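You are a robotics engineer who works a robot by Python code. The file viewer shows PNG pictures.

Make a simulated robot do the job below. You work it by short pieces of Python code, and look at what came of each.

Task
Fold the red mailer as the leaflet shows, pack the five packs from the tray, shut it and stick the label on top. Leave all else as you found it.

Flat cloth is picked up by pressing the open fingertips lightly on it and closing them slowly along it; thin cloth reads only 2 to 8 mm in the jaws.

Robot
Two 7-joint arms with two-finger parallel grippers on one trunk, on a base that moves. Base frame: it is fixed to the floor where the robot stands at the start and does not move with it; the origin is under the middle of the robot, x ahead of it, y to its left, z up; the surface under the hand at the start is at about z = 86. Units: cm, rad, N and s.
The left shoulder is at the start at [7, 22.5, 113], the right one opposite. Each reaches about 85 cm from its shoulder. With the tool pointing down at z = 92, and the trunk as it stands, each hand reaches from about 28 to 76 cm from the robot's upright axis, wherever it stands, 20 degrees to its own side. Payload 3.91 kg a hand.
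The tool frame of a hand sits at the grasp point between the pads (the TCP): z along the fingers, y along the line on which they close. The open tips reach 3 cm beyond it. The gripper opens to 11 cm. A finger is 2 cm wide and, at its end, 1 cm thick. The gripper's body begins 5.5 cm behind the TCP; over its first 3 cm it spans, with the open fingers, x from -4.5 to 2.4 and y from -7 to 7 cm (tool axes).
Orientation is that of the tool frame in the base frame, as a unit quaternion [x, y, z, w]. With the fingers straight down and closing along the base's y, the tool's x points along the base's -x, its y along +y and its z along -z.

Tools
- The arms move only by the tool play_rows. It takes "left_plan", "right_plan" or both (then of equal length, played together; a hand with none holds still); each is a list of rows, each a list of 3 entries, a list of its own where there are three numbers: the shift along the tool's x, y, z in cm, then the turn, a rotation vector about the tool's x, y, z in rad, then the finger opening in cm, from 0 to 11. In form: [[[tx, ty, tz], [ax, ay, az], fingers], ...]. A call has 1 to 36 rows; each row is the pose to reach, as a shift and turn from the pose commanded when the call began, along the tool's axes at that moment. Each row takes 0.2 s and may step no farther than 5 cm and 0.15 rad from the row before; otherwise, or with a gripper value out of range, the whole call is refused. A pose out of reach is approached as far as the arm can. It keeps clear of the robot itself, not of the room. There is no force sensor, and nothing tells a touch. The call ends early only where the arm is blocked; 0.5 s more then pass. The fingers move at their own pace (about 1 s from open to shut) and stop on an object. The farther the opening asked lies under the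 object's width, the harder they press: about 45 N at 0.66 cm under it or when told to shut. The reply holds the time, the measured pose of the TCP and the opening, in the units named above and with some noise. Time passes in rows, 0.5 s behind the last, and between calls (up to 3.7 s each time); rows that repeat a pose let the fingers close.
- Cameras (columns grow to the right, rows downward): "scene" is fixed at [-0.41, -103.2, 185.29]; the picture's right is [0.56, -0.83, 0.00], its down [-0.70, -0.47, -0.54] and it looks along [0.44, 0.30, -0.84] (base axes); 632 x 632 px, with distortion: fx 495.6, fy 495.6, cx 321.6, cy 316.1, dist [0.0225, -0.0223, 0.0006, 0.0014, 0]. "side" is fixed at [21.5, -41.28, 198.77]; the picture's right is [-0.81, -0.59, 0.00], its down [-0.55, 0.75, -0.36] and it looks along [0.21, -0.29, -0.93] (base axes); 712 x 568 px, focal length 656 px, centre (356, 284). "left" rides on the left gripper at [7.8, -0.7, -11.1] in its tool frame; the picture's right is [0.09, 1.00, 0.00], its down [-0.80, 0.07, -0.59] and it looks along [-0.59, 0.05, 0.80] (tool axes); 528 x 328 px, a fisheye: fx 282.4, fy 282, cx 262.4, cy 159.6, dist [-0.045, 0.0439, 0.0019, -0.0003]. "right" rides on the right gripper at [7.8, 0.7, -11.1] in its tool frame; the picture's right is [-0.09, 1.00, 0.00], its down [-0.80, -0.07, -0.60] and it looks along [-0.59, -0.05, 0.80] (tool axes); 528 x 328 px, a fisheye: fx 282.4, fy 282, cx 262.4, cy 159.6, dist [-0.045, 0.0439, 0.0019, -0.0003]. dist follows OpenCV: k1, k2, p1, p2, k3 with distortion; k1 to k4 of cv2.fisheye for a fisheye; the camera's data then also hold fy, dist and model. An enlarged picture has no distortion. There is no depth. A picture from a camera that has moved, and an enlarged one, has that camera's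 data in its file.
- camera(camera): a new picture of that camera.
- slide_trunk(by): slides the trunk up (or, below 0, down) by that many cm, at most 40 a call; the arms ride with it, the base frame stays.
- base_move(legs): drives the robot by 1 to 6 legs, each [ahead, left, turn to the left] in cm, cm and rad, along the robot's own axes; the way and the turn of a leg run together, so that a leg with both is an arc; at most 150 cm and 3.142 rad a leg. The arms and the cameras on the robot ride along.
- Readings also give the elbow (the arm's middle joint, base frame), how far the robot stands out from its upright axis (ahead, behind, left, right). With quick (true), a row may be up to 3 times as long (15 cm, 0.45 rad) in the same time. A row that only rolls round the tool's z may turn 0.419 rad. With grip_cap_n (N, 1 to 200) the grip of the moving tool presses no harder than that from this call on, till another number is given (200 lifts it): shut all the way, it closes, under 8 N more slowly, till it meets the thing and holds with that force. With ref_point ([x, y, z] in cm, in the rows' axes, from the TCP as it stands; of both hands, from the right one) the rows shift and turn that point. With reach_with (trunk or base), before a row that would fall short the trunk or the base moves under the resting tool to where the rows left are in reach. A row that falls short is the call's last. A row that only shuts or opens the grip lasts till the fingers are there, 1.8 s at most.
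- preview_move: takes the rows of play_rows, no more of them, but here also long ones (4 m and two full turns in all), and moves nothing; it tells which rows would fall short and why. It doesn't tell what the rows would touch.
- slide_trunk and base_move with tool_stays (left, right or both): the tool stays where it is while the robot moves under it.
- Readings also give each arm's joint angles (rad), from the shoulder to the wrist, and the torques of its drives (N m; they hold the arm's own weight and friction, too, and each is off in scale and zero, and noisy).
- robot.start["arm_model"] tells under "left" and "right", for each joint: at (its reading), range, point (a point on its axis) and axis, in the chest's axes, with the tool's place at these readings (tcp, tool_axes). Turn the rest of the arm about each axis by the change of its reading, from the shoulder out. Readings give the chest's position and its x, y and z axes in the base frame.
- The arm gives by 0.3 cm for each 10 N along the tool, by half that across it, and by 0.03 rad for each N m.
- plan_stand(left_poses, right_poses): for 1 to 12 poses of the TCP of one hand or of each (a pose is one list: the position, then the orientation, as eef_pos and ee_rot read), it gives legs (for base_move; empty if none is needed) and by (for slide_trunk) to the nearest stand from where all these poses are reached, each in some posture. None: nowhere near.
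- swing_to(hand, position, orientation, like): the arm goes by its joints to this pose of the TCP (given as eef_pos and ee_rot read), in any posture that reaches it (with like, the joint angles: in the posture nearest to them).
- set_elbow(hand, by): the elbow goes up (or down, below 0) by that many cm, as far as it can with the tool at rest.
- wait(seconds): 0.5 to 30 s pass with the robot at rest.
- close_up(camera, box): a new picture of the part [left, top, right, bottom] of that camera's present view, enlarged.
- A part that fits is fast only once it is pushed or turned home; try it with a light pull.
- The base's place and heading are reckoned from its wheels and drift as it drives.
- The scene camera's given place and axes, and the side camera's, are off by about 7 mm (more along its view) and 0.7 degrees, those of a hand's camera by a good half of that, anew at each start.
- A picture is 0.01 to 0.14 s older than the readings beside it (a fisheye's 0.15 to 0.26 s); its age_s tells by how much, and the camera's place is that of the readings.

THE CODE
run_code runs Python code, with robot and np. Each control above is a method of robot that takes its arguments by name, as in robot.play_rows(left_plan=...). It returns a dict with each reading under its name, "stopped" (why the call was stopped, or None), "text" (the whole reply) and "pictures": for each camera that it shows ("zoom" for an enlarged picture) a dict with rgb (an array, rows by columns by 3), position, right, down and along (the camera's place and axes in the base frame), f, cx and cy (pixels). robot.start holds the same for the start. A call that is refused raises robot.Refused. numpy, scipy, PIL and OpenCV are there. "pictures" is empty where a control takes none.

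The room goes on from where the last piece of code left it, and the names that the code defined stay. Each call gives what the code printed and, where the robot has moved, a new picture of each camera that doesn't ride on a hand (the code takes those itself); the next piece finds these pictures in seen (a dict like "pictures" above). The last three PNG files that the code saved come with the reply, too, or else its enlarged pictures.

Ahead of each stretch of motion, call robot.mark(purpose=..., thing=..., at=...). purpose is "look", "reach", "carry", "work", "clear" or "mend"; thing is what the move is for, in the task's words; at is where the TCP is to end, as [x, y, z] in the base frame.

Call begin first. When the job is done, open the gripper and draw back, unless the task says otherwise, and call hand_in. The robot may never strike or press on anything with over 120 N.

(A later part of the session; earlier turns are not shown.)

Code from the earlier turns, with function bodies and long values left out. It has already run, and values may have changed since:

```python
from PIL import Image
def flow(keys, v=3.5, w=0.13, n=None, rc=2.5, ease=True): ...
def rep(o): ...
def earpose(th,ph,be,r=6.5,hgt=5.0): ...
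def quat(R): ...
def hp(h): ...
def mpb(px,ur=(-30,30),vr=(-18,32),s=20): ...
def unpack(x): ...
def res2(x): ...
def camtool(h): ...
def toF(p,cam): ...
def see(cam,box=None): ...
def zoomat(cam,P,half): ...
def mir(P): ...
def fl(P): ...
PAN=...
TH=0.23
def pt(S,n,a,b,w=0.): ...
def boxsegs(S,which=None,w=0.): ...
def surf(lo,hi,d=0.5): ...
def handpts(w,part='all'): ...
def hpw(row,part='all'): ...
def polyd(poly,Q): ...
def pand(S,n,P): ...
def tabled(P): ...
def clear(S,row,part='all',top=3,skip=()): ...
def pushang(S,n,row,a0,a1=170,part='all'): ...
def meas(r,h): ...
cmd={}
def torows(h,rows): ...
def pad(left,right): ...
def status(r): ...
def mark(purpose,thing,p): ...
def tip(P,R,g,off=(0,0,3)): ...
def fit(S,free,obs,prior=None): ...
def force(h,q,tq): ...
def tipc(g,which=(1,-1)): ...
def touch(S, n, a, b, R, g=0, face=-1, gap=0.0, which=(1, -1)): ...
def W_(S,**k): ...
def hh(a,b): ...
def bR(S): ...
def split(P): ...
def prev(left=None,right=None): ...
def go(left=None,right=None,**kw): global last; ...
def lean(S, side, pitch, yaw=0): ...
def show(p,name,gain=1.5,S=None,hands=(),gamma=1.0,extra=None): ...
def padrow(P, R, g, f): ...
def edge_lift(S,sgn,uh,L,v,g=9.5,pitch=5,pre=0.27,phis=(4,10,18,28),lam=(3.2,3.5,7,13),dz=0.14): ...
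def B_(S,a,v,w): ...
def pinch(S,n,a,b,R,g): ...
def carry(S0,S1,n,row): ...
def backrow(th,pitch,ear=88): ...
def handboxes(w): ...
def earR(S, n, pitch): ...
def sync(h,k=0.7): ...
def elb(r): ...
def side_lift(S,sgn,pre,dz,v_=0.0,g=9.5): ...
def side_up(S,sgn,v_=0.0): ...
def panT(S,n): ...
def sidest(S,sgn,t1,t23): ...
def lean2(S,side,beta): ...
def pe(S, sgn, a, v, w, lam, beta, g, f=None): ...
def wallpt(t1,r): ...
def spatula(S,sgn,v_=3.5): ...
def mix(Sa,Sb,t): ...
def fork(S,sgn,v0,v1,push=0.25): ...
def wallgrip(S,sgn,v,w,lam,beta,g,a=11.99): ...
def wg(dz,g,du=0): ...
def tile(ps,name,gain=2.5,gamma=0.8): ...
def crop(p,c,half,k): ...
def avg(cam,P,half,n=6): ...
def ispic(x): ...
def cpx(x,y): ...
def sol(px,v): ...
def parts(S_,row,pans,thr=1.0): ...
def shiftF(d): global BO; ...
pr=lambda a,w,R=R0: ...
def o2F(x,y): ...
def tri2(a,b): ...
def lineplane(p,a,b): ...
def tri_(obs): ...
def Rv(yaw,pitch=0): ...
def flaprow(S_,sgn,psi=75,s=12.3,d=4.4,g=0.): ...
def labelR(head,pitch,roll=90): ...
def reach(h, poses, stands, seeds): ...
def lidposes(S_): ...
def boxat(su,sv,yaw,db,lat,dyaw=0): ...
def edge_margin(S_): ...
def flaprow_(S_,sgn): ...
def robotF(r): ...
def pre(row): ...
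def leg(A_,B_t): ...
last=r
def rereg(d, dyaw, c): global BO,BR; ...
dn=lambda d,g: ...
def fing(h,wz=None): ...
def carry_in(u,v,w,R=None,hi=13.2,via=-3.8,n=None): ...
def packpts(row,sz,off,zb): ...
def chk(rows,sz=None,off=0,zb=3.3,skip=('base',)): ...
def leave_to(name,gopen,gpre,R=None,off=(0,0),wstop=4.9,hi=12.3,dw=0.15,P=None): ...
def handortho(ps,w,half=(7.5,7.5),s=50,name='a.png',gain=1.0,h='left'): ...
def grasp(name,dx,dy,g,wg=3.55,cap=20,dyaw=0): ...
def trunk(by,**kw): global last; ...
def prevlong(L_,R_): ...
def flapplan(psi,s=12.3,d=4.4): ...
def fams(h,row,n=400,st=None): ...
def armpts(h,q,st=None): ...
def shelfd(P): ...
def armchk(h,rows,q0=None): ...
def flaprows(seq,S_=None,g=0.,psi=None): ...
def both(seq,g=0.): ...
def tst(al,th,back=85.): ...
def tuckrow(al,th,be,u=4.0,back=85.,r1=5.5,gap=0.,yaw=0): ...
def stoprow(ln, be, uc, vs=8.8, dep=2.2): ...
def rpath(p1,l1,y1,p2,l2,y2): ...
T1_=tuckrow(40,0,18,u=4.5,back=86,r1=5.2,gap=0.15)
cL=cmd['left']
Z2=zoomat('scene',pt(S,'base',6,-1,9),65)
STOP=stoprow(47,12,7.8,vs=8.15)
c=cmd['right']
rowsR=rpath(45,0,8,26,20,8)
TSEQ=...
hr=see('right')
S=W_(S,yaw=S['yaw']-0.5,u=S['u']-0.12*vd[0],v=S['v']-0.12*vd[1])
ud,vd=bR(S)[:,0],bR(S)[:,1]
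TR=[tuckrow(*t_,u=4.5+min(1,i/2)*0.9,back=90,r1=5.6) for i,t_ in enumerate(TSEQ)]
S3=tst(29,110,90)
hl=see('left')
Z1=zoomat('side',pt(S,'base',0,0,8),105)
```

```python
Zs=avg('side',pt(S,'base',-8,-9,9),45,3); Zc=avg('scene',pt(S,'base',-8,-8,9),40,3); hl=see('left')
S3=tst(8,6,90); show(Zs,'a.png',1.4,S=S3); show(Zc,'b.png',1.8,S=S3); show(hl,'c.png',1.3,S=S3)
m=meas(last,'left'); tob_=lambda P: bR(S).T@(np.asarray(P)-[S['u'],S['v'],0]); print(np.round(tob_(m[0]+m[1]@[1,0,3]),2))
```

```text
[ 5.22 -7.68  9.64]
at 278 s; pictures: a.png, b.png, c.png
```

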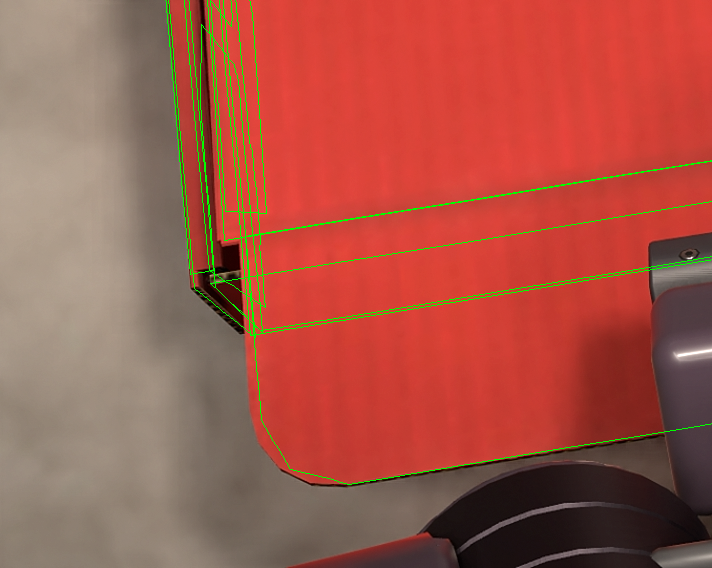

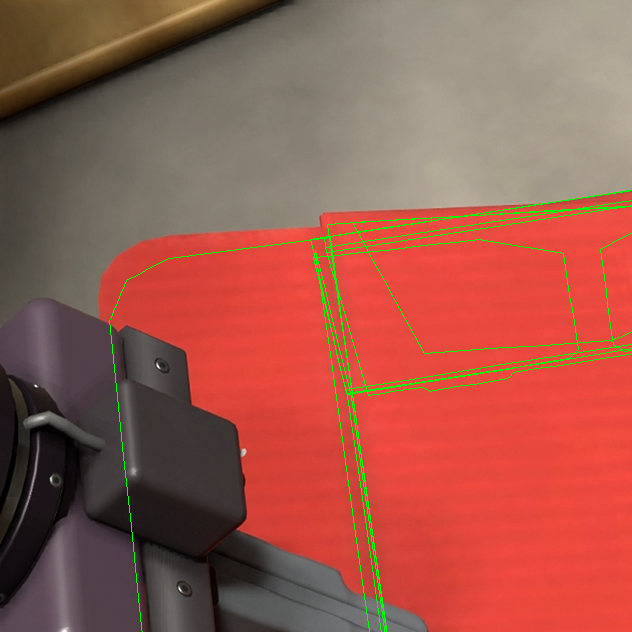

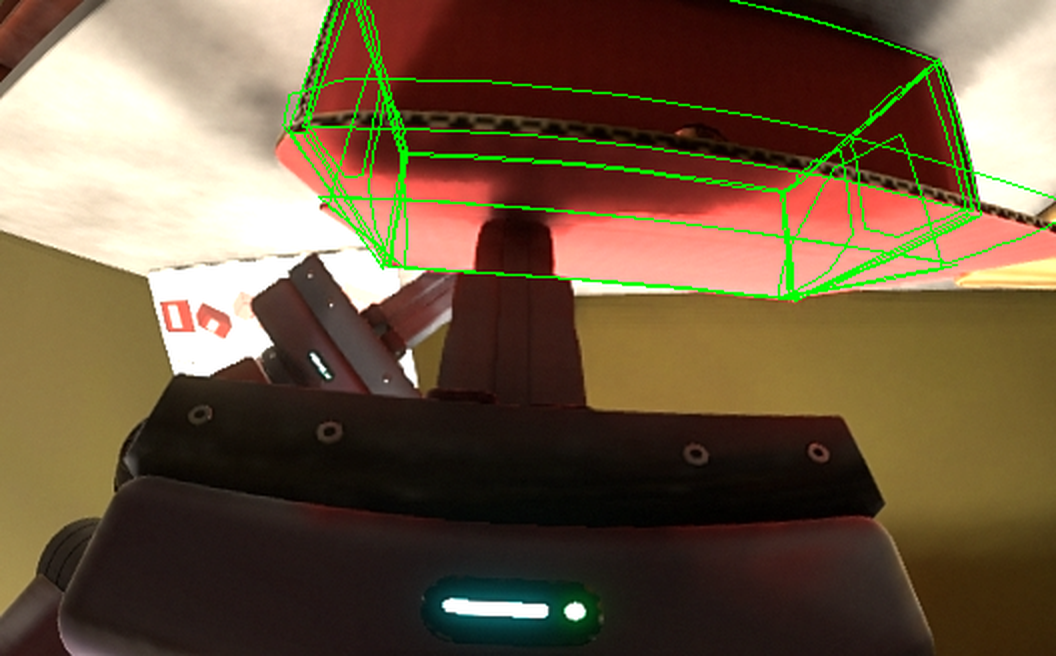

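```python
import inspect
S9=tst(9,2,90)
c=B_(S,0,-4,8)
p1=zoomat('scene',c,60); p2=zoomat('side',c,75)
show(p1,'a.png',1.3); show(p2,'b.png',1.3)
pl=see('left'); pr=see('right')
im=Image.new('RGB',(1056,1312)); 
show(pl,'c1.png',1.3); show(pr,'c2.png',1.3)
im.paste(Image.open('c1.png'),(0,0)); im.paste(Image.open('c2.png'),(0,656)); im.save('c.png')
Image.open('a.png').save('a.png'); Image.open('b.png').save('b.png'); Image.open('c.png').save('c.png')
print(cmd['left'][0],cmd['right'][0]); print(PAN, TH)
```

```text
[-6.82957908 -4.66309617 12.56285642] [6.55748344 7.62253676 7.82547148]
{'base': (None, None, None, [(-12.3, -7.95), (12.3, -7.95), (12.3, 7.95), (-12.3, 7.95)]), 'front': ('base', (0, -7.95), (-1, 0), [(-12.03, -7.95), (12.03, -7.95), (12.03, -15.15), (-12.03, -15.15)]), 'back': ('base', (0, 7.95), (1, 0), [(-12.03, 7.95), (12.03, 7.95), (12.03, 15.2), (-12.03, 15.2)]), 'eFR': ('front', (12.04, 0), (0, -1), [(12.04, -8.22), (19.1, -8.22), (19.44, -8.6), (19.44, -13.37), (16.98, -14.63), (12.04, -15.0)]), 'eFL': ('front', (-12.04, 0), (0, 1), [(-12.04, -8.22), (-19.1, -8.22), (-19.44, -8.6), (-19.44, -13.37), (-16.98, -14.63), (-12.04, -15.0)]), 'eBR': ('back', (12.04, 0), (0, -1), [(12.04, 8.22), (19.1, 8.22), (19.44, 8.6), (19.44, 13.37), (16.98, 14.63), (12.04, 15.0)]), 'eBL': ('back', (-12.04, 0), (0, 1), [(-12.04, 8.22), (-19.1, 8.22), (-19.44, 8.6), (-19.44, 13.37), (-16.98, 14.63), (-12.04, 15.0)]), 'lid': ('back', (0, 15.2), (1, 0), [(-11.23, 15.2), (11.23, 15.2), (11.23, 30.62), (-11.23, 30.62)]), 'fR': ('lid', (11.23, 0), (0, -1), [(11.23, 15.3), (12.3, 15.5), (13.4, 16.1), (14.4, 17.0), (15.4, 18.3), (16.5, 20), (17.54, 21.9), (17.54, 27.7), (11.23, 29.9)]), 'fL': ('lid', (-11.23, 0), (0, 1), [(-11.23, 15.3), (-12.3, 15.5), (-13.4, 16.1), (-14.4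, 17.0), (-15.4, 18.3), (-16.5, 20), (-17.54, 21.9), (-17.54, 27.7), (-11.23, 29.9)]), 'tuck': ('lid', (0, 30.62), (1, 0), [(-10.7, 30.62), (10.7, 30.62), (10.7, 35.3), (10.1, 36.6), (8.7, 37.2), (-8.7, 37.2), (-10.1, 36.6), (-10.7, 35.3)]), 'wR': ('base', (12.3, 0), (0, -1), [(12.3, -8), (19.64, -8), (19.64, 8), (12.3, 8)]), 'sR': ('wR', (19.64, 0), (0, -1), [(19.64, -7.6), (20.25, -7.6), (20.25, 7.6), (19.64, 7.6)]), 'iR': ('sR', (20.25, 0), (0, -1), [(20.25, -7.6), (27.35, -7.3), (27.35, -5.6), (27.6, -5.4), (27.6, -2.9), (27.35, -2.7), (27.35, 2.7), (27.6, 2.9), (27.6, 5.4), (27.35, 5.6), (27.35, 7.3), (20.25, 7.6)]), 'wL': ('base', (-12.3, 0), (0, 1), [(-12.3, -8), (-19.64, -8), (-19.64, 8), (-12.3, 8)]), 'sL': ('wL', (-19.64, 0), (0, 1), [(-19.64, -7.6), (-20.25, -7.6), (-20.25, 7.6), (-19.64, 7.6)]), 'iL': ('sL', (-20.25, 0), (0, 1), [(-20.25, -7.6), (-27.35, -7.3), (-27.35, -5.6), (-27.6, -5.4), (-27.6, -2.9), (-27.35, -2.7), (-27.35, 2.7), (-27.6, 2.9), (-27.6, 5.4), (-27.35, 5.6), (-27.35, 7.3), (-20.25, 7.6)])} 0.23
at 278 s; pictures: a.png, b.png, c.png
```

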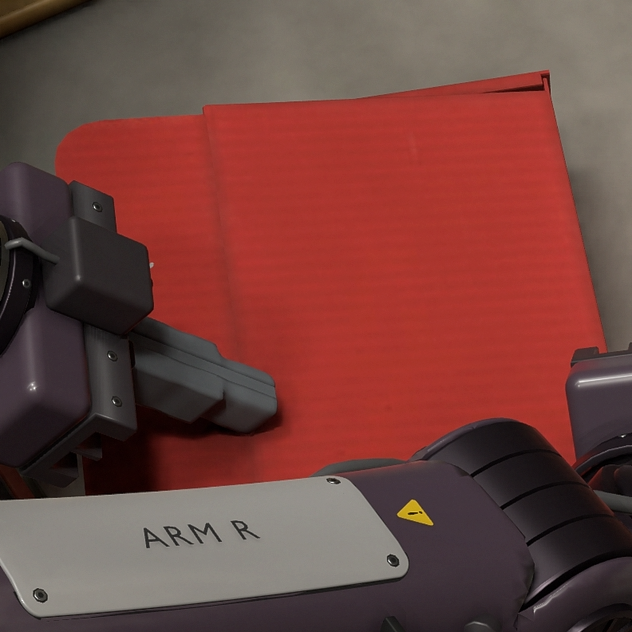

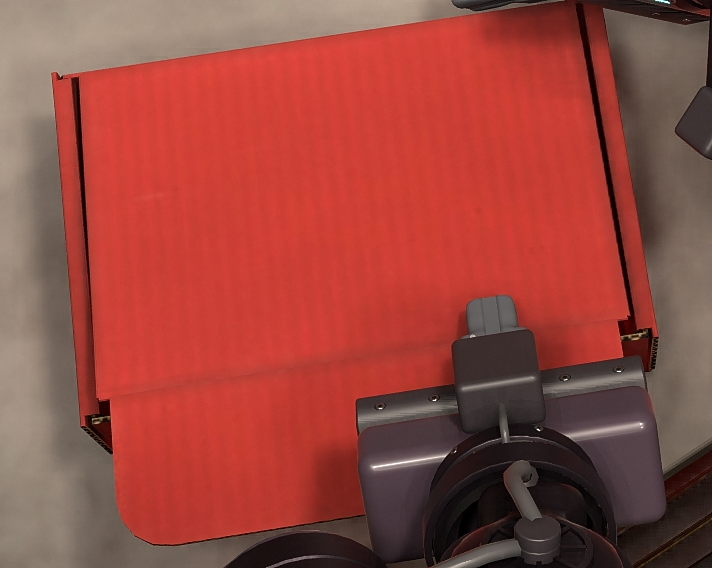

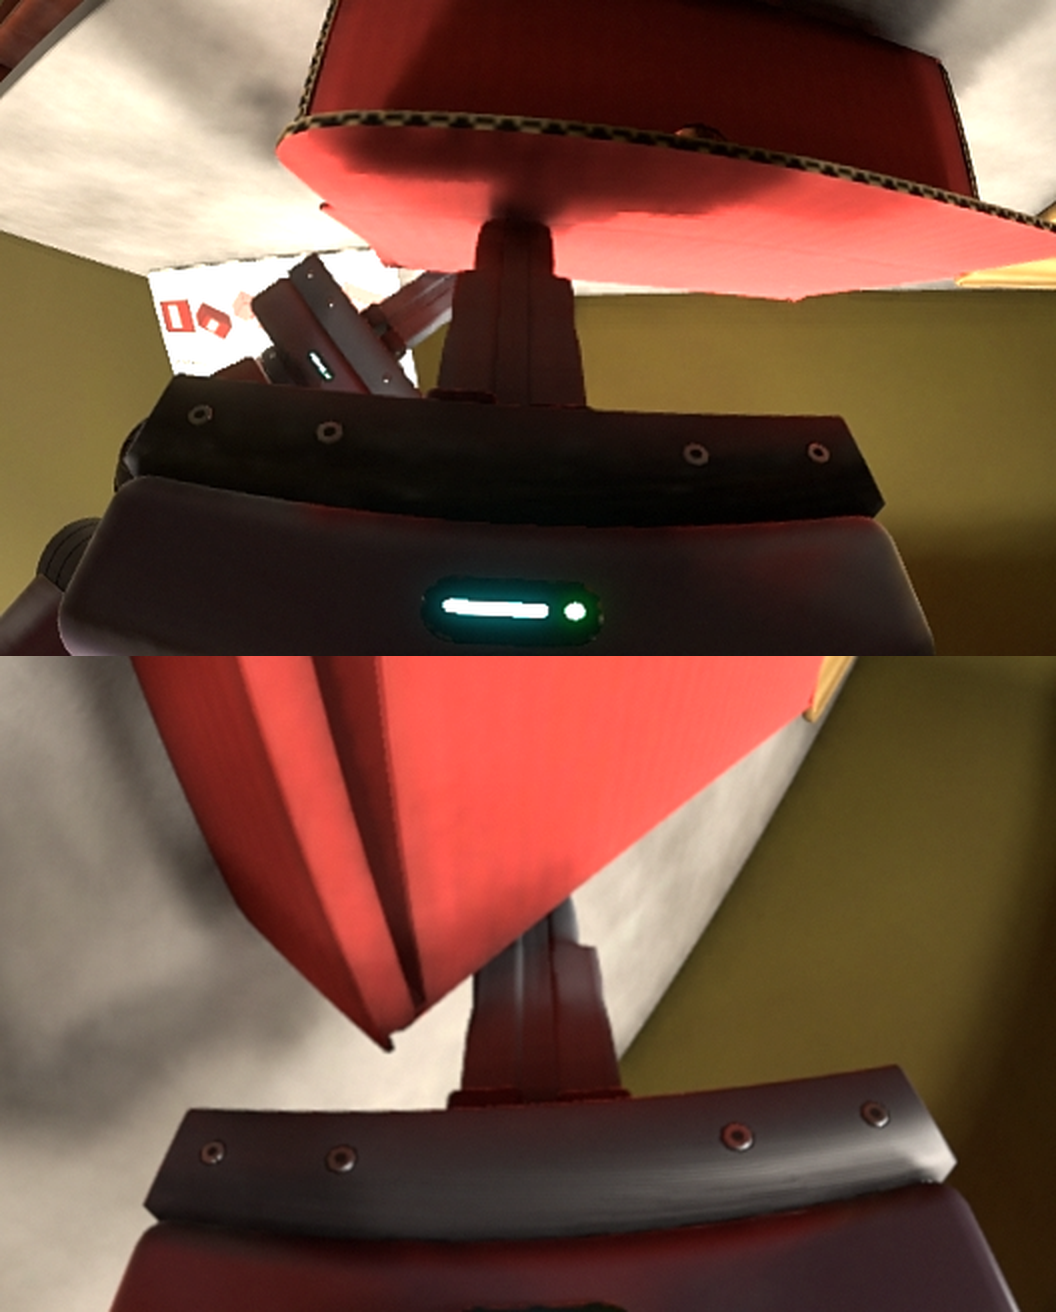

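```python
def frow(v,w,p,g=4.6,u=5.0,x=-1,z=3.): return tip(B_(S,u,v,w),lean(S,0,p),g,(x,0,z))
def chain(E):
    d=np.array(E)-[7.95,7.15]; r=np.hypot(*d); th=np.degrees(np.arccos((r*r-15.42**2-6.6**2)/(2*15.42*6.6)))
    al=np.degrees(np.arctan2(d[1],-d[0])+np.arcsin(6.6*np.sin(np.radians(th))/r)); return al,th
KA=[cmd['left'],frow(-11.6,9.7,30,3.,x=1),frow(-11.3,7.7,17),frow(-11.6,4.3,10),frow(-14.4,4.0,9)]
RA=flow(KA,v=1.3,rc=0.8); print(len(RA)); prev(RA)
print(armchk('left',RA))
for k in KA: print(hh(k,cmd['right']), np.round(tob_(k[0]),1))
for E in [(-13.5,6),(-12.5,7),(-11,8),(-9,9),(-7,9),(-7,8.1),(-7,7.1)]: print(E,np.round(chain(E),1))
KB=[KA[-1],frow(-13,6,9),frow(-9,8,8),frow(-6.9,8,8),frow(-6.9,7.1,8)]
RB=flow(KB,v=1.3,rc=0.8); print(armchk('left',RA+RB)[len(RA):]); print([hh(k,cmd['right']) for k in KB])
```

```text
11
11 rows: every row is in reach
[(26.6, 0.62), (28.9, 0.61), (32.0, 0.58), (35.7, 0.56), (37.5, 0.54), (37.2, 0.52), (37.0, 0.52), (36.8, 0.51), (37.4, 0.51), (38.1, 0.52), (38.8, 0.51)]
7.7 [ 5.4 -8.8 12.6]
9.5 [  5.  -12.2  12.8]
9.7 [  5.  -13.1  10.3]
9.1 [  5.  -13.1   7.1]
11.2 [  5.  -15.9   6.8]
(-13.5, 6) [ 5.2 27.8]
(-12.5, 7) [13.4 47.7]
(-11, 8) [21.3 67.3]
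(-9, 9) [29.  87.4]
(-7, 9) [ 32.  105.5]
(-7, 8.1) [ 28.7 106.2]
(-7, 7.1) [ 24.8 106.5]
[(38.1, 0.5), (37.3, 0.48), (36.4, 0.46), (35.2, 0.44), (34.1, 0.43), (33.1, 0.42), (31.9, 0.39), (31.1, 0.38), (30.7, 0.38), (30.9, 0.38)]
[11.2, 10.0, 6.5, 4.7, 4.4]
at 278 s; pictures: scene, side
```

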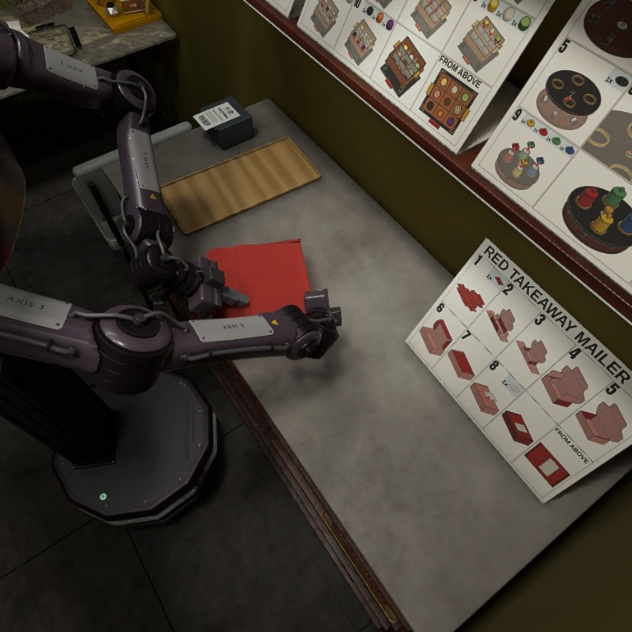

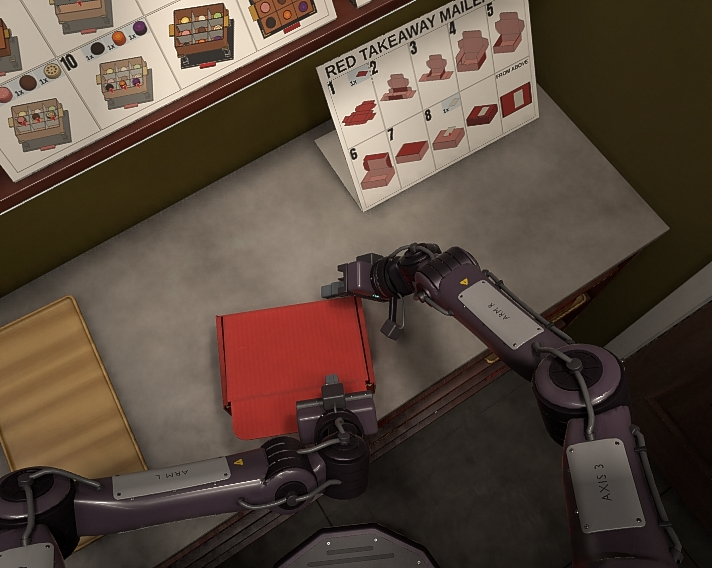

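```python
mark('work','red mailer: fold the front flap of the lid',KA[-1][0])
go(RA)
c=B_(S,0,-5,7)
show(zoomat('scene',c,60),'a.png',1.3); show(zoomat('side',c,75),'b.png',1.3)
pl=see('left'); pr=see('right'); show(pl,'c1.png',1.3); show(pr,'c2.png',1.3)
def two(name='c.png'):
    im=Image.new('RGB',(1056,1312)); im.paste(Image.open('c1.png'),(0,0)); im.paste(Image.open('c2.png'),(0,656)); im.save(name)
def resave(*ns):
    for n in ns: Image.open(n).copy().save(n)
two(); resave('a.png','b.png','c.png')
```

```text
t 280.7 stopped None
  left at [-11.88 -10.2    6.65] err [-0.38 -0.17 -0.15] rot [ 0.1 -0.1 -0.5] g 4.56 q [0.06, 0.16, -0.78, 1.66, -0.4, -1.48, 1.24] tq [7.8, -3.5, 1.0, 8.5, 0.4, 0.1, -0.0]
  right at [6.45 7.7  7.78] err [-0.11  0.07 -0.04] rot [ 0. -0.  0.] g 0.01 q [1.11, 0.25, -1.9, 0.67, -0.29, 0.62, 2.34] tq [15.4, -1.3, 4.6, -0.6, 1.2, 0.4, 0.0]
at 281 s; pictures: scene, side, a.png, b.png, c.png
```

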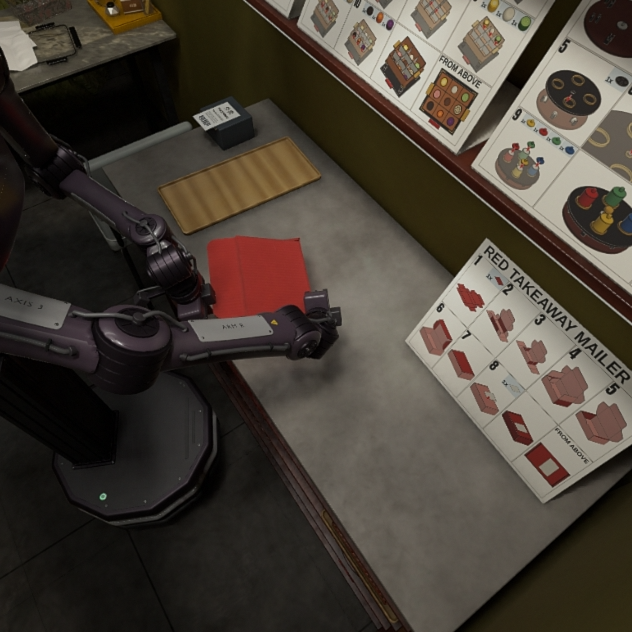

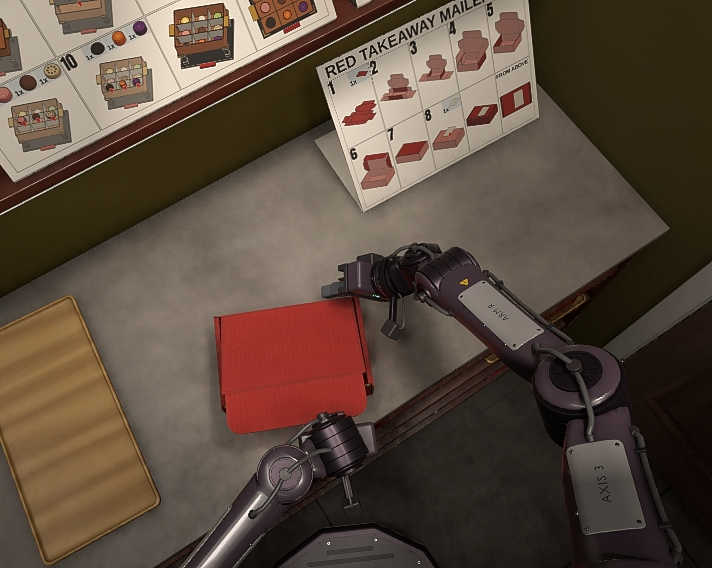

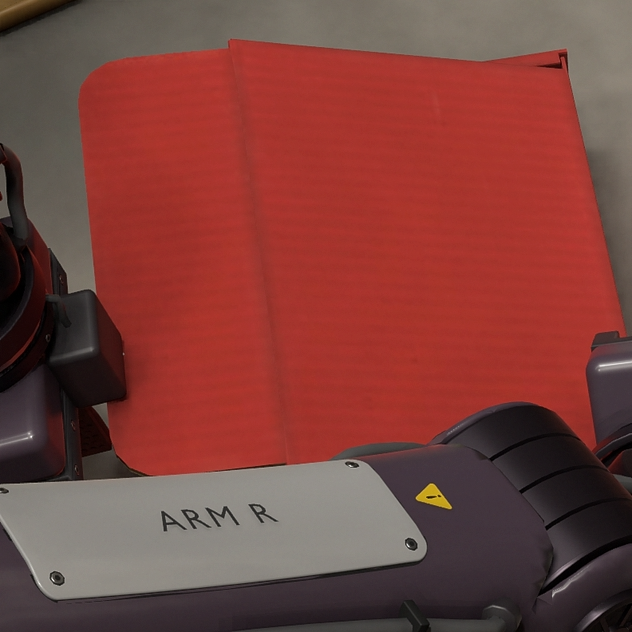

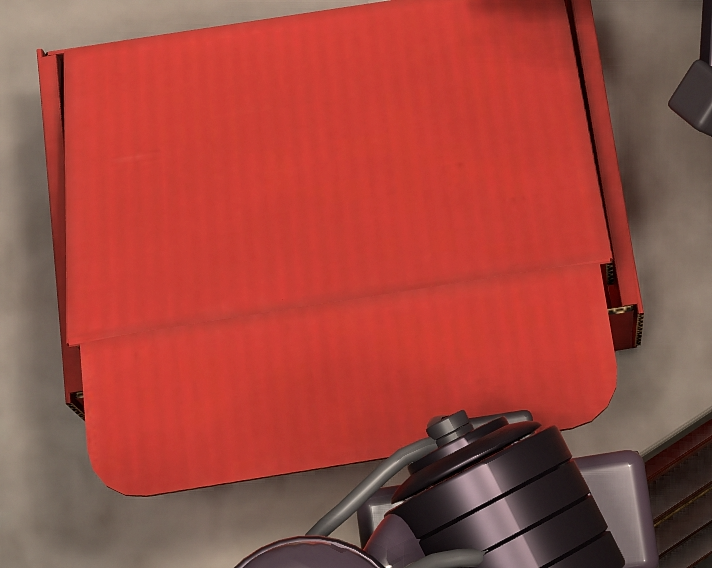

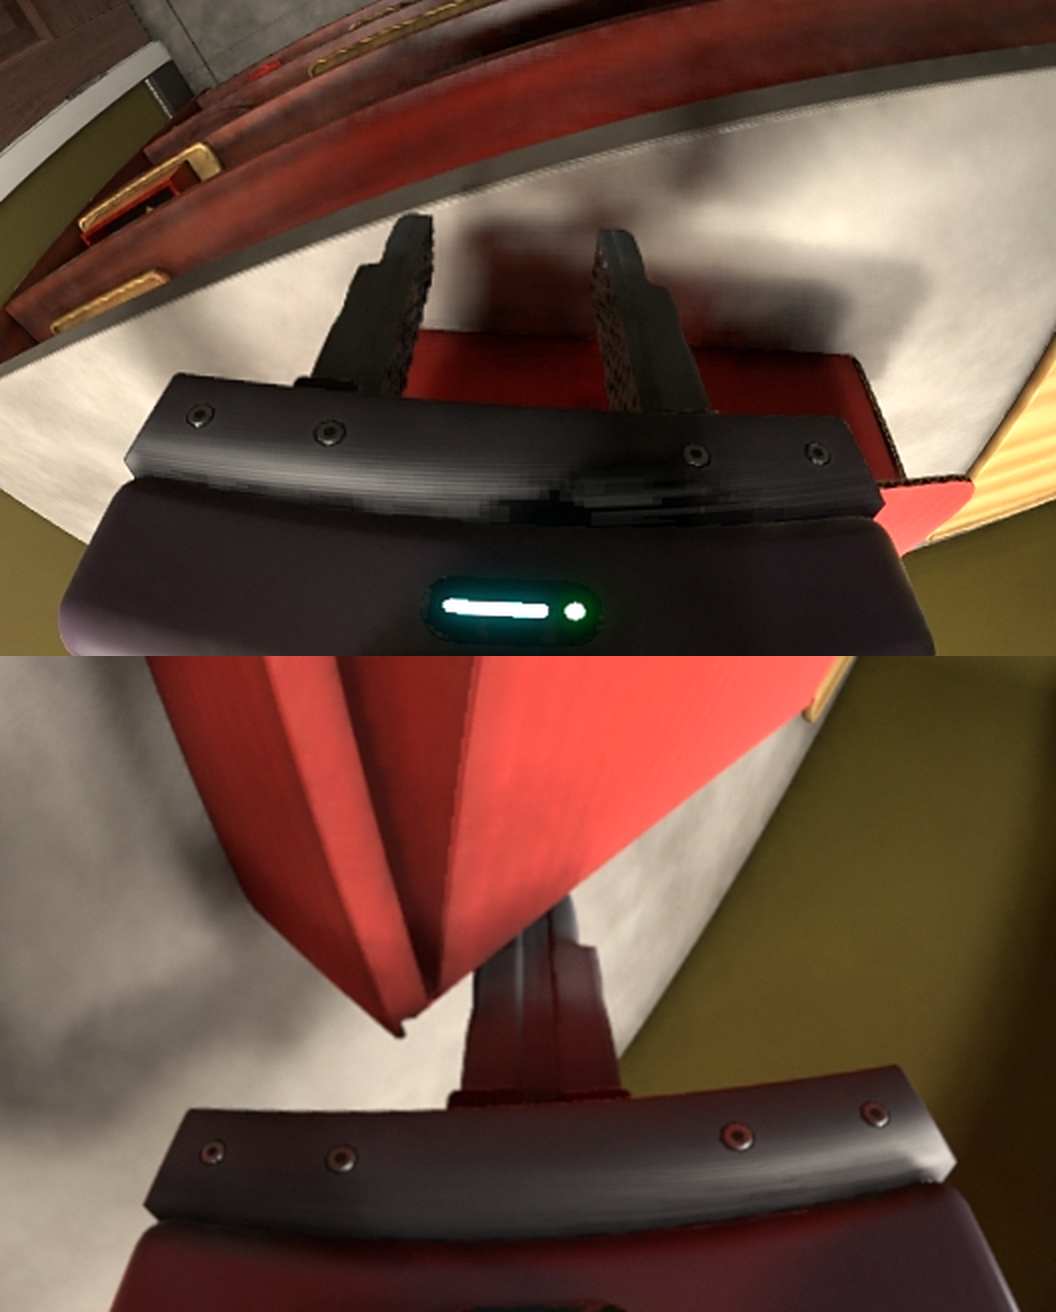

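```python
ps=zoomat('scene',c,60); pd=zoomat('side',c,80)
S1=tst(22,14,90)
show(ps,'a.png',1.3,S=S1,hands=('left',)); show(pd,'b.png',1.3,S=S1,hands=('left',)); show(pl,'c1.png',1.3,S=S1); show(pr,'c2.png',1.3,S=S1); two()
```

```text
at 281 s; pictures: c1.png, c2.png, c.png
```

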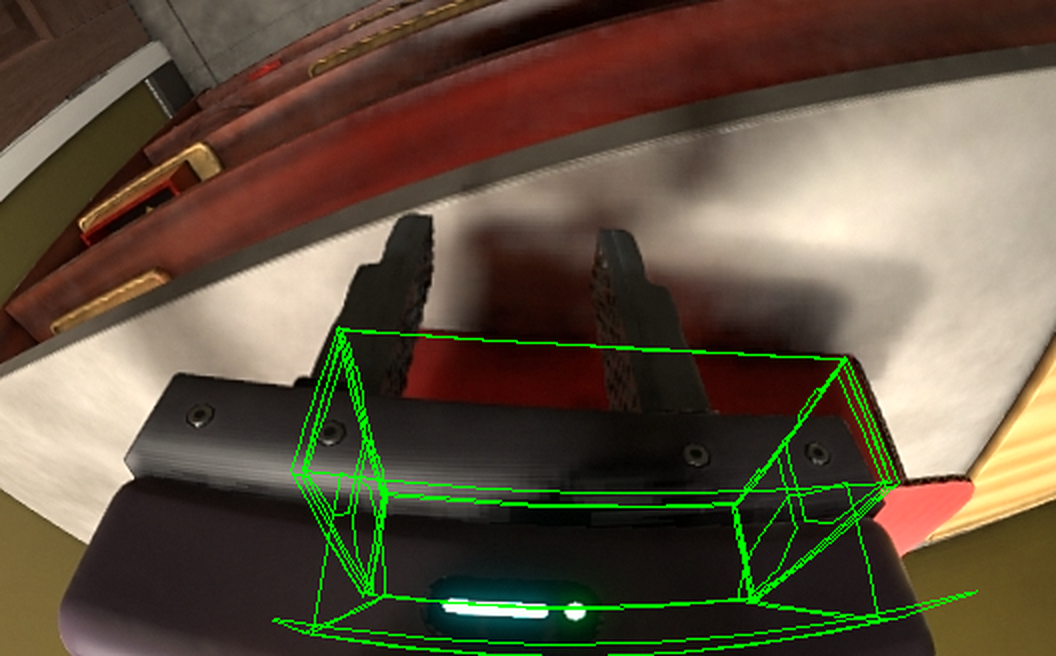

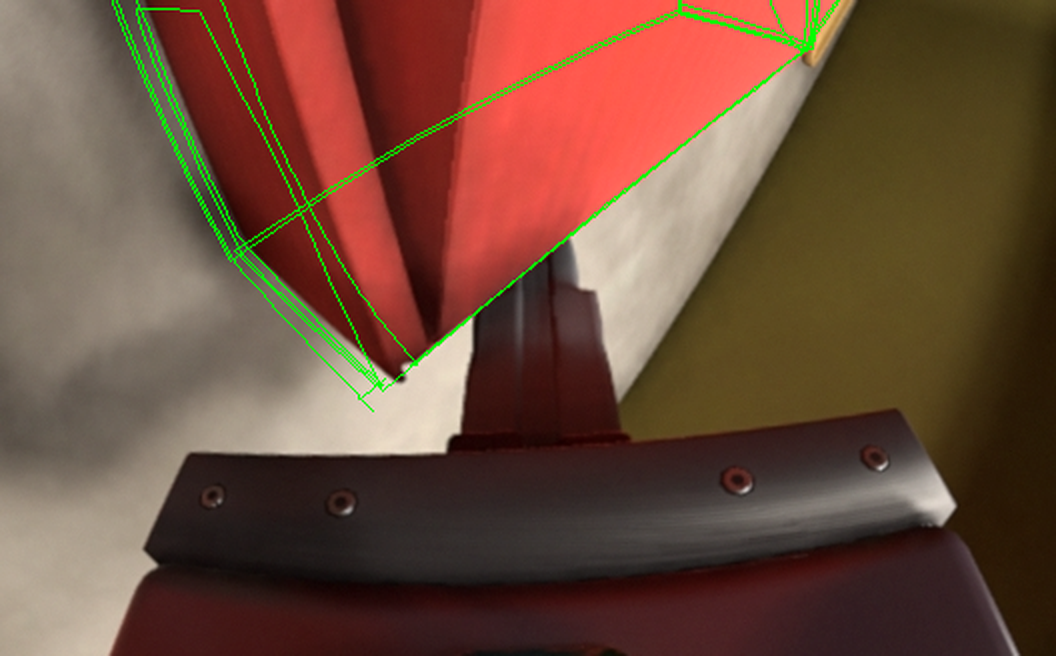

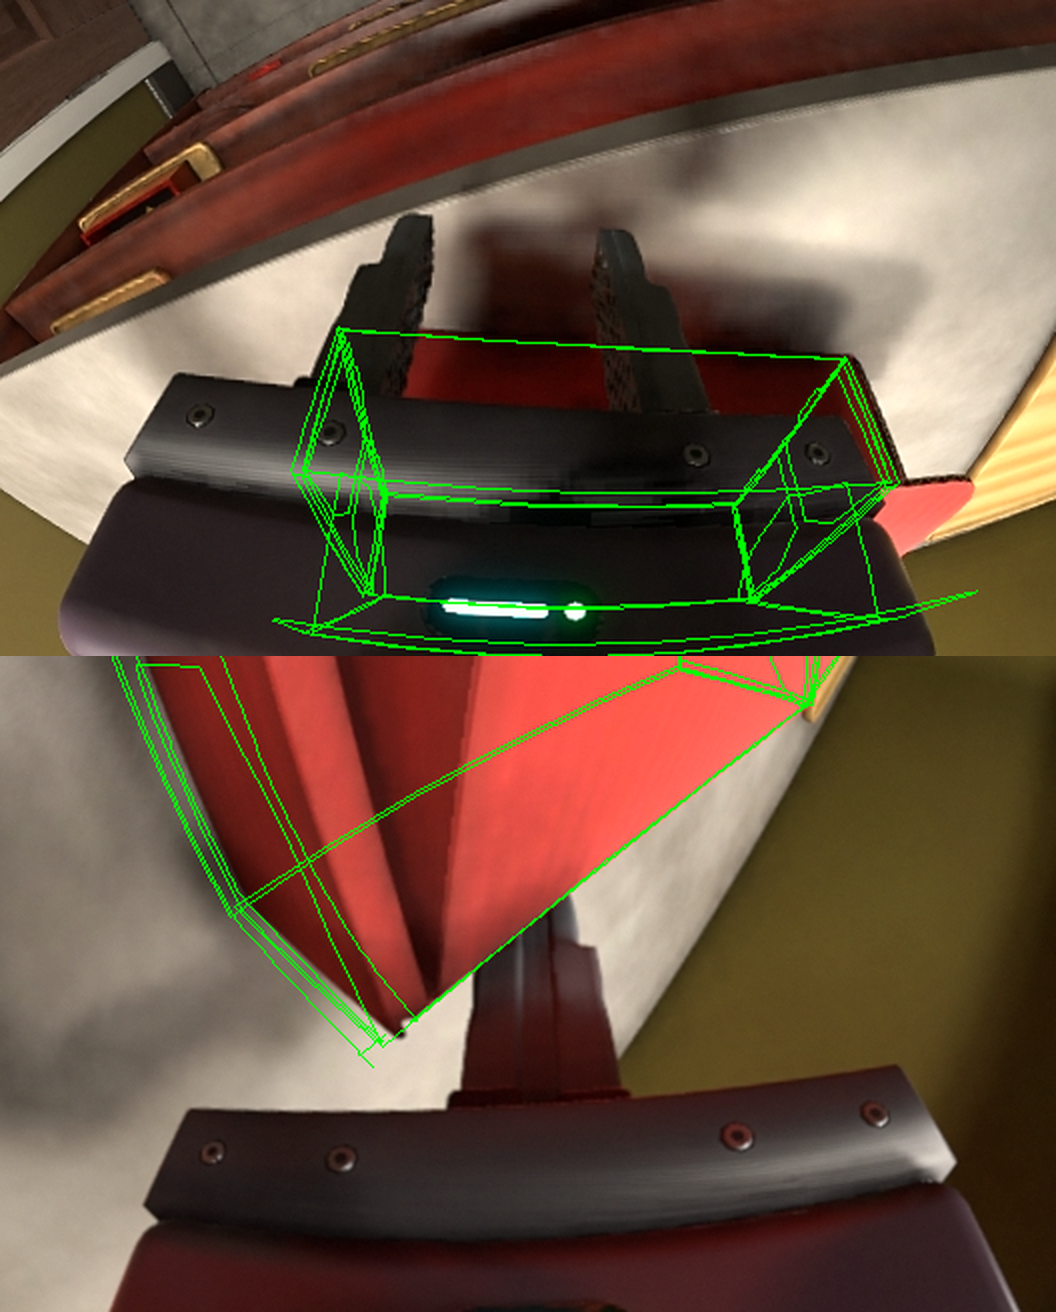

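```python
show(ps,'a.png',1.3); show(pd,'b.png',1.3)
pz=see('left',[400,190,520,300]); show(pz,'c.png',1.3); print(pz['rgb'].shape)
```

```text
(528, 528, 3)
at 281 s; pictures: a.png, b.png, c.png
```

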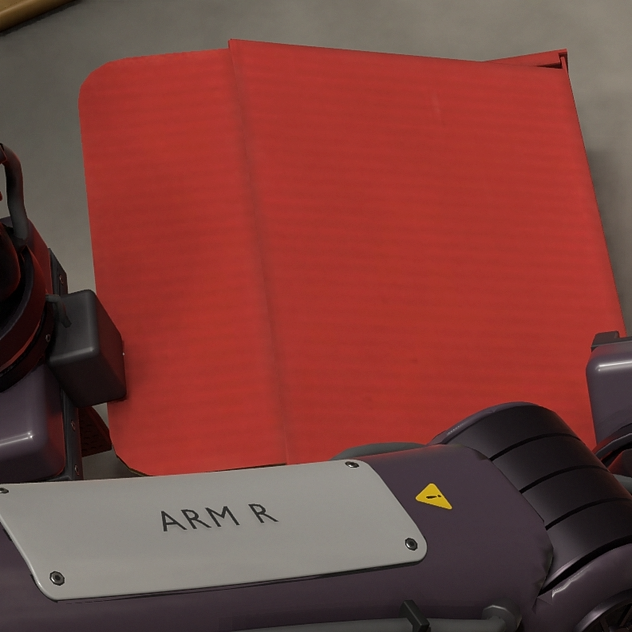

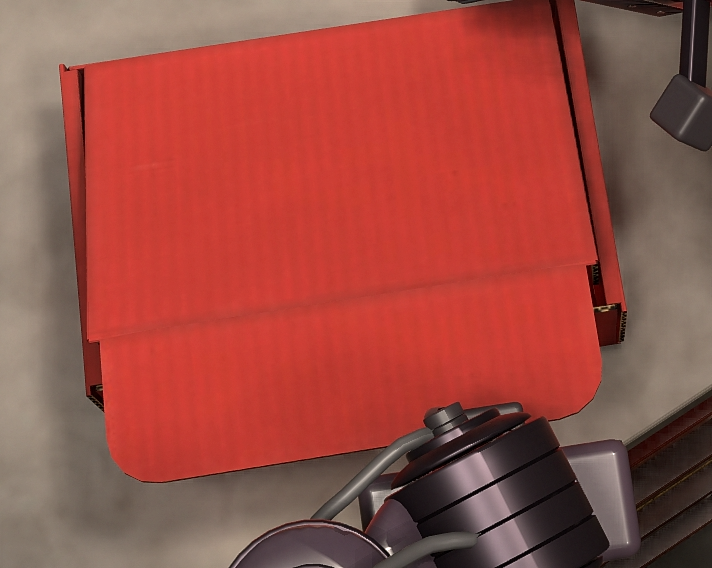

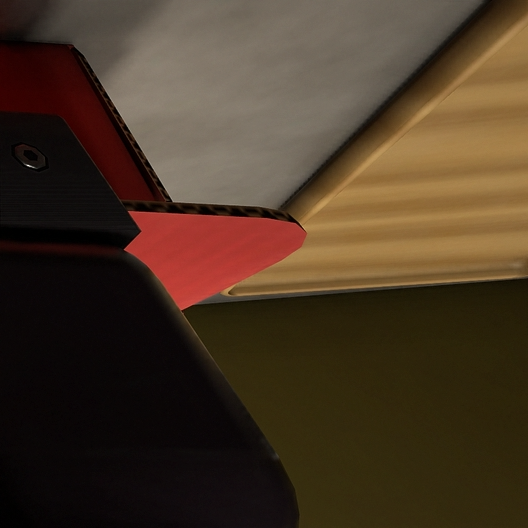

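```python
obs=[(ps,'lid',(-11.23,30.62,-TH),(229,39)),(pd,'lid',(-11.23,30.62,-TH),(87,342)),(pd,'lid',(11.23,30.62,-TH),(598,261)),
(pd,'lid',(-11.23,15.2,-TH),(84,67)),(ps,'lid',(-11.23,15.2,-TH),(566,68)),
(pd,'tuck',(-8.7,37.2,-TH),(144,482)),(ps,'tuck',(-8.7,37.2,-TH),(79,95)),(pz,'tuck',(-8.7,37.2,-TH),(277,220))]
S2=fit(tst(18,14,90),['u','v','yaw','lid','tuck'],obs); print(S2, 'alpha',90-S2['lid'])
print('edge',np.round(tob_(pt(S2,'tuck',5,37.2,-TH/2)),2),'crease',np.round(tob_(pt(S2,'tuck',5,30.62,-TH/2)),2))
m=meas(last,'left'); print('far tip',np.round(tob_(m[0]+m[1]@[-1,0,3]),2),'bump',np.round(tob_(m[0]+m[1]@[-4.5,0,-5.5]),2),np.round(tob_(m[0]+m[1]@[-2.4,0,-5.5]),2))
show(ps,'a.png',1.3,S=S2,hands=('left',)); show(pd,'b.png',1.3,S=S2,hands=('left',)); show(pz,'c.png',1.3,S=S2)
```

```text
res [0.15 0.31 0.63 0.18 0.09 0.48 0.97 0.86]
{'front': 89.5, 'u': -6.49, 'v': 5.6, 'yaw': -39.22, 'eFL': 90, 'eFR': 90, 'eBL': 90, 'eBR': 90, 'back': 90, 'lid': 71.21, 'wL': 88.3, 't23L': 180, 'roll': 0, 'w': 0, 'wR': 88.3, 't23R': 180, 'fL': 90, 'fR': 90, 'tuck': 28.52} alpha 18.790000000000006
edge [  4.05 -13.7   11.02] crease [ 4.21 -7.21 12.13]
far tip [  4.82 -14.76   3.85] bump [  4.83 -12.65  12.8 ] [  4.82 -14.72  12.46]
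at 281 s; pictures: a.png, b.png, c.png
```

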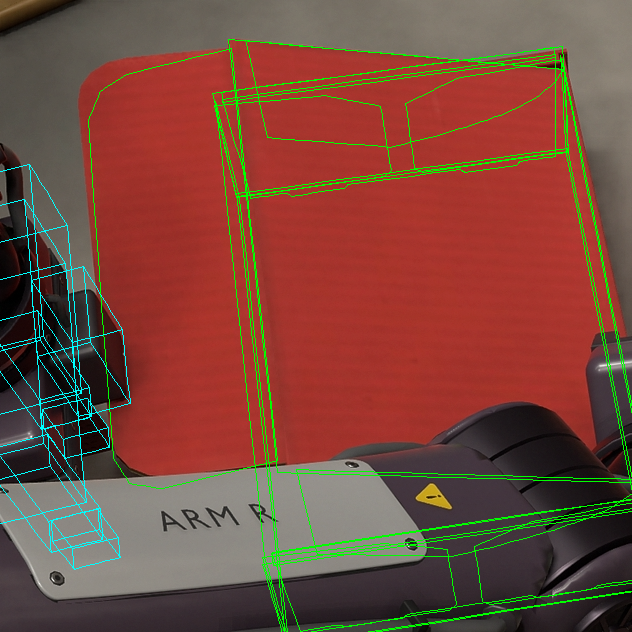

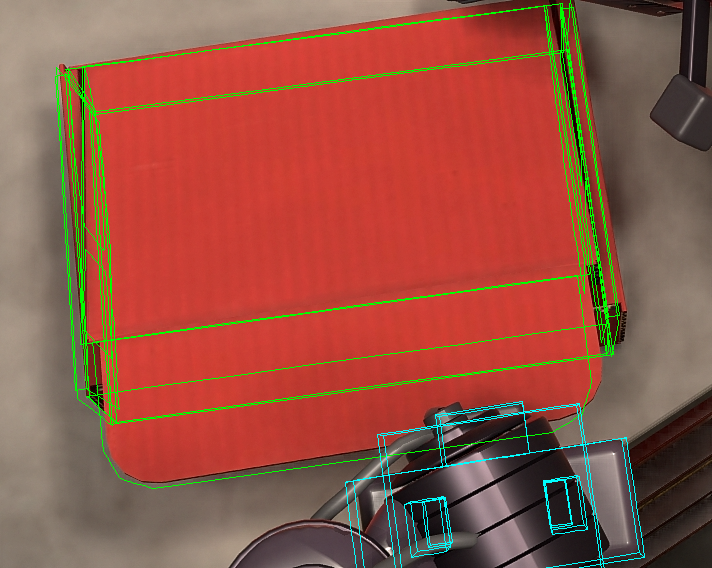

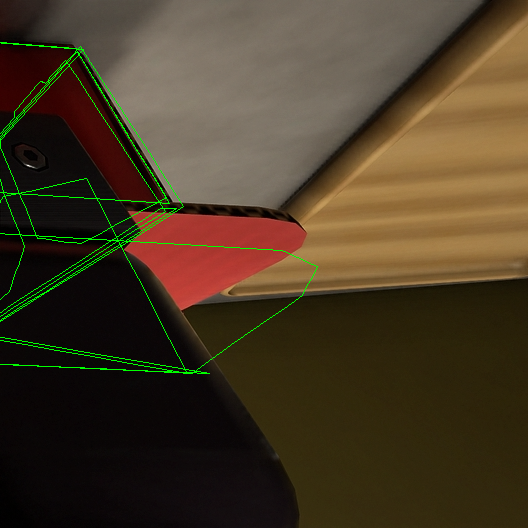

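```python
for nm,o in [('lidFL',[(ps,(229,39)),(pd,(87,342))]),('lidBL',[(ps,(566,68)),(pd,(84,67))]),('tuckL',[(ps,(79,95)),(pd,(144,482))]),('tuckL h',[(pz,(277,220)),(pd,(144,482))]),('tuckL hs',[(pz,(277,220)),(ps,(79,95))]),('boxBL',[(ps,(567,49)),(pd,(60,65))])]:
    P,r_=tri_(o); print(nm,np.round(tob_(P),2),r_)
for p in (ps,pd,pz,pl): print(np.round(tob_(p['position']),1), p.get('age_s'), p['raw'].get('age_s'))
pl2=see('left'); show(pl2,'c.png',1.3)
ps2=zoomat('scene',c,60); pd2=zoomat('side',c,80); show(ps2,'a.png',1.3); show(pd2,'b.png',1.3)
```

```text
lidFL [-11.69  -6.84  12.39] [0.02, 0.02]
lidBL [-11.6    7.75   7.16] [0.06, 0.06]
tuckL [ -9.74 -13.35  12.53] [0.07, 0.07]
tuckL h [-10.27 -12.98  10.04] [0.16, 0.16]
tuckL hs [-10.84 -13.34  10.39] [0.63, 0.63]
boxBL [-12.72   8.02   7.16] [0.04, 0.04]
[65.9 -2.8 98.9] 0.095 0.095
[  6.1 -30.9 112.8] 0.086 0.086
[  5.1 -25.8  16.3] 0.213 0.213
[  5.1 -25.8  16.3] 0.213 0.213
at 281 s; pictures: c.png, a.png, b.png
```

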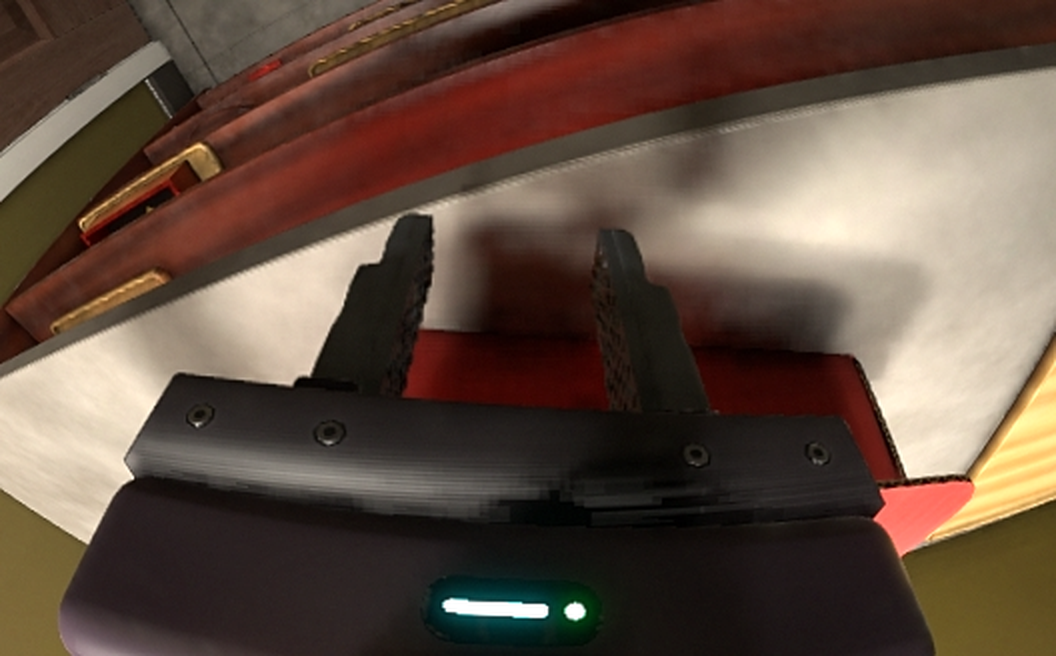

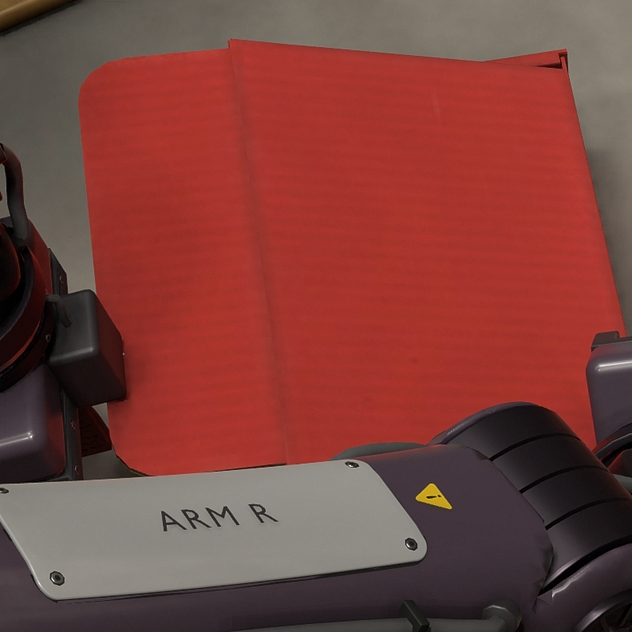

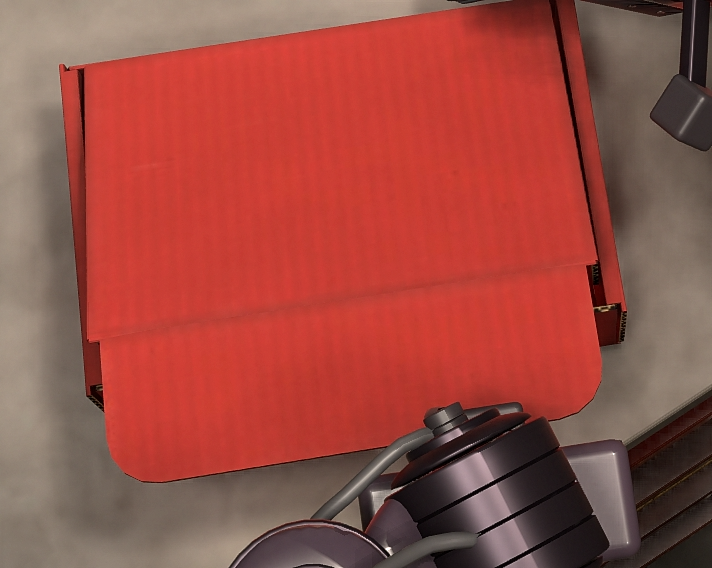

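```python
last=robot.wait(seconds=0.5); status(last)
pl=see('left'); pz=see('left',[400,190,520,300]); ps=zoomat('scene',c,60); pd=zoomat('side',c,80)
show(pl,'c.png',1.3); show(ps,'a.png',1.3); show(pd,'b.png',1.3)
```

```text
left at [-11.72 -10.17   6.56] err [-0.22 -0.14 -0.24] rot [ 0.1 -0.1 -0.5] g 4.56 q [0.06, 0.16, -0.78, 1.66, -0.4, -1.48, 1.24] tq [7.3, -3.9, 1.7, 8.6, 0.2, -0.1, -0.0]
  right at [6.41 7.68 7.78] err [-0.15  0.06 -0.04] rot [-0.   0.1  0.1] g 0.01 q [1.11, 0.25, -1.9, 0.67, -0.29, 0.62, 2.34] tq [15.5, -0.9, 4.6, -0.8, 1.2, 0.4, 0.1]
at 281 s; pictures: scene, side, c.png, a.png, b.png
```

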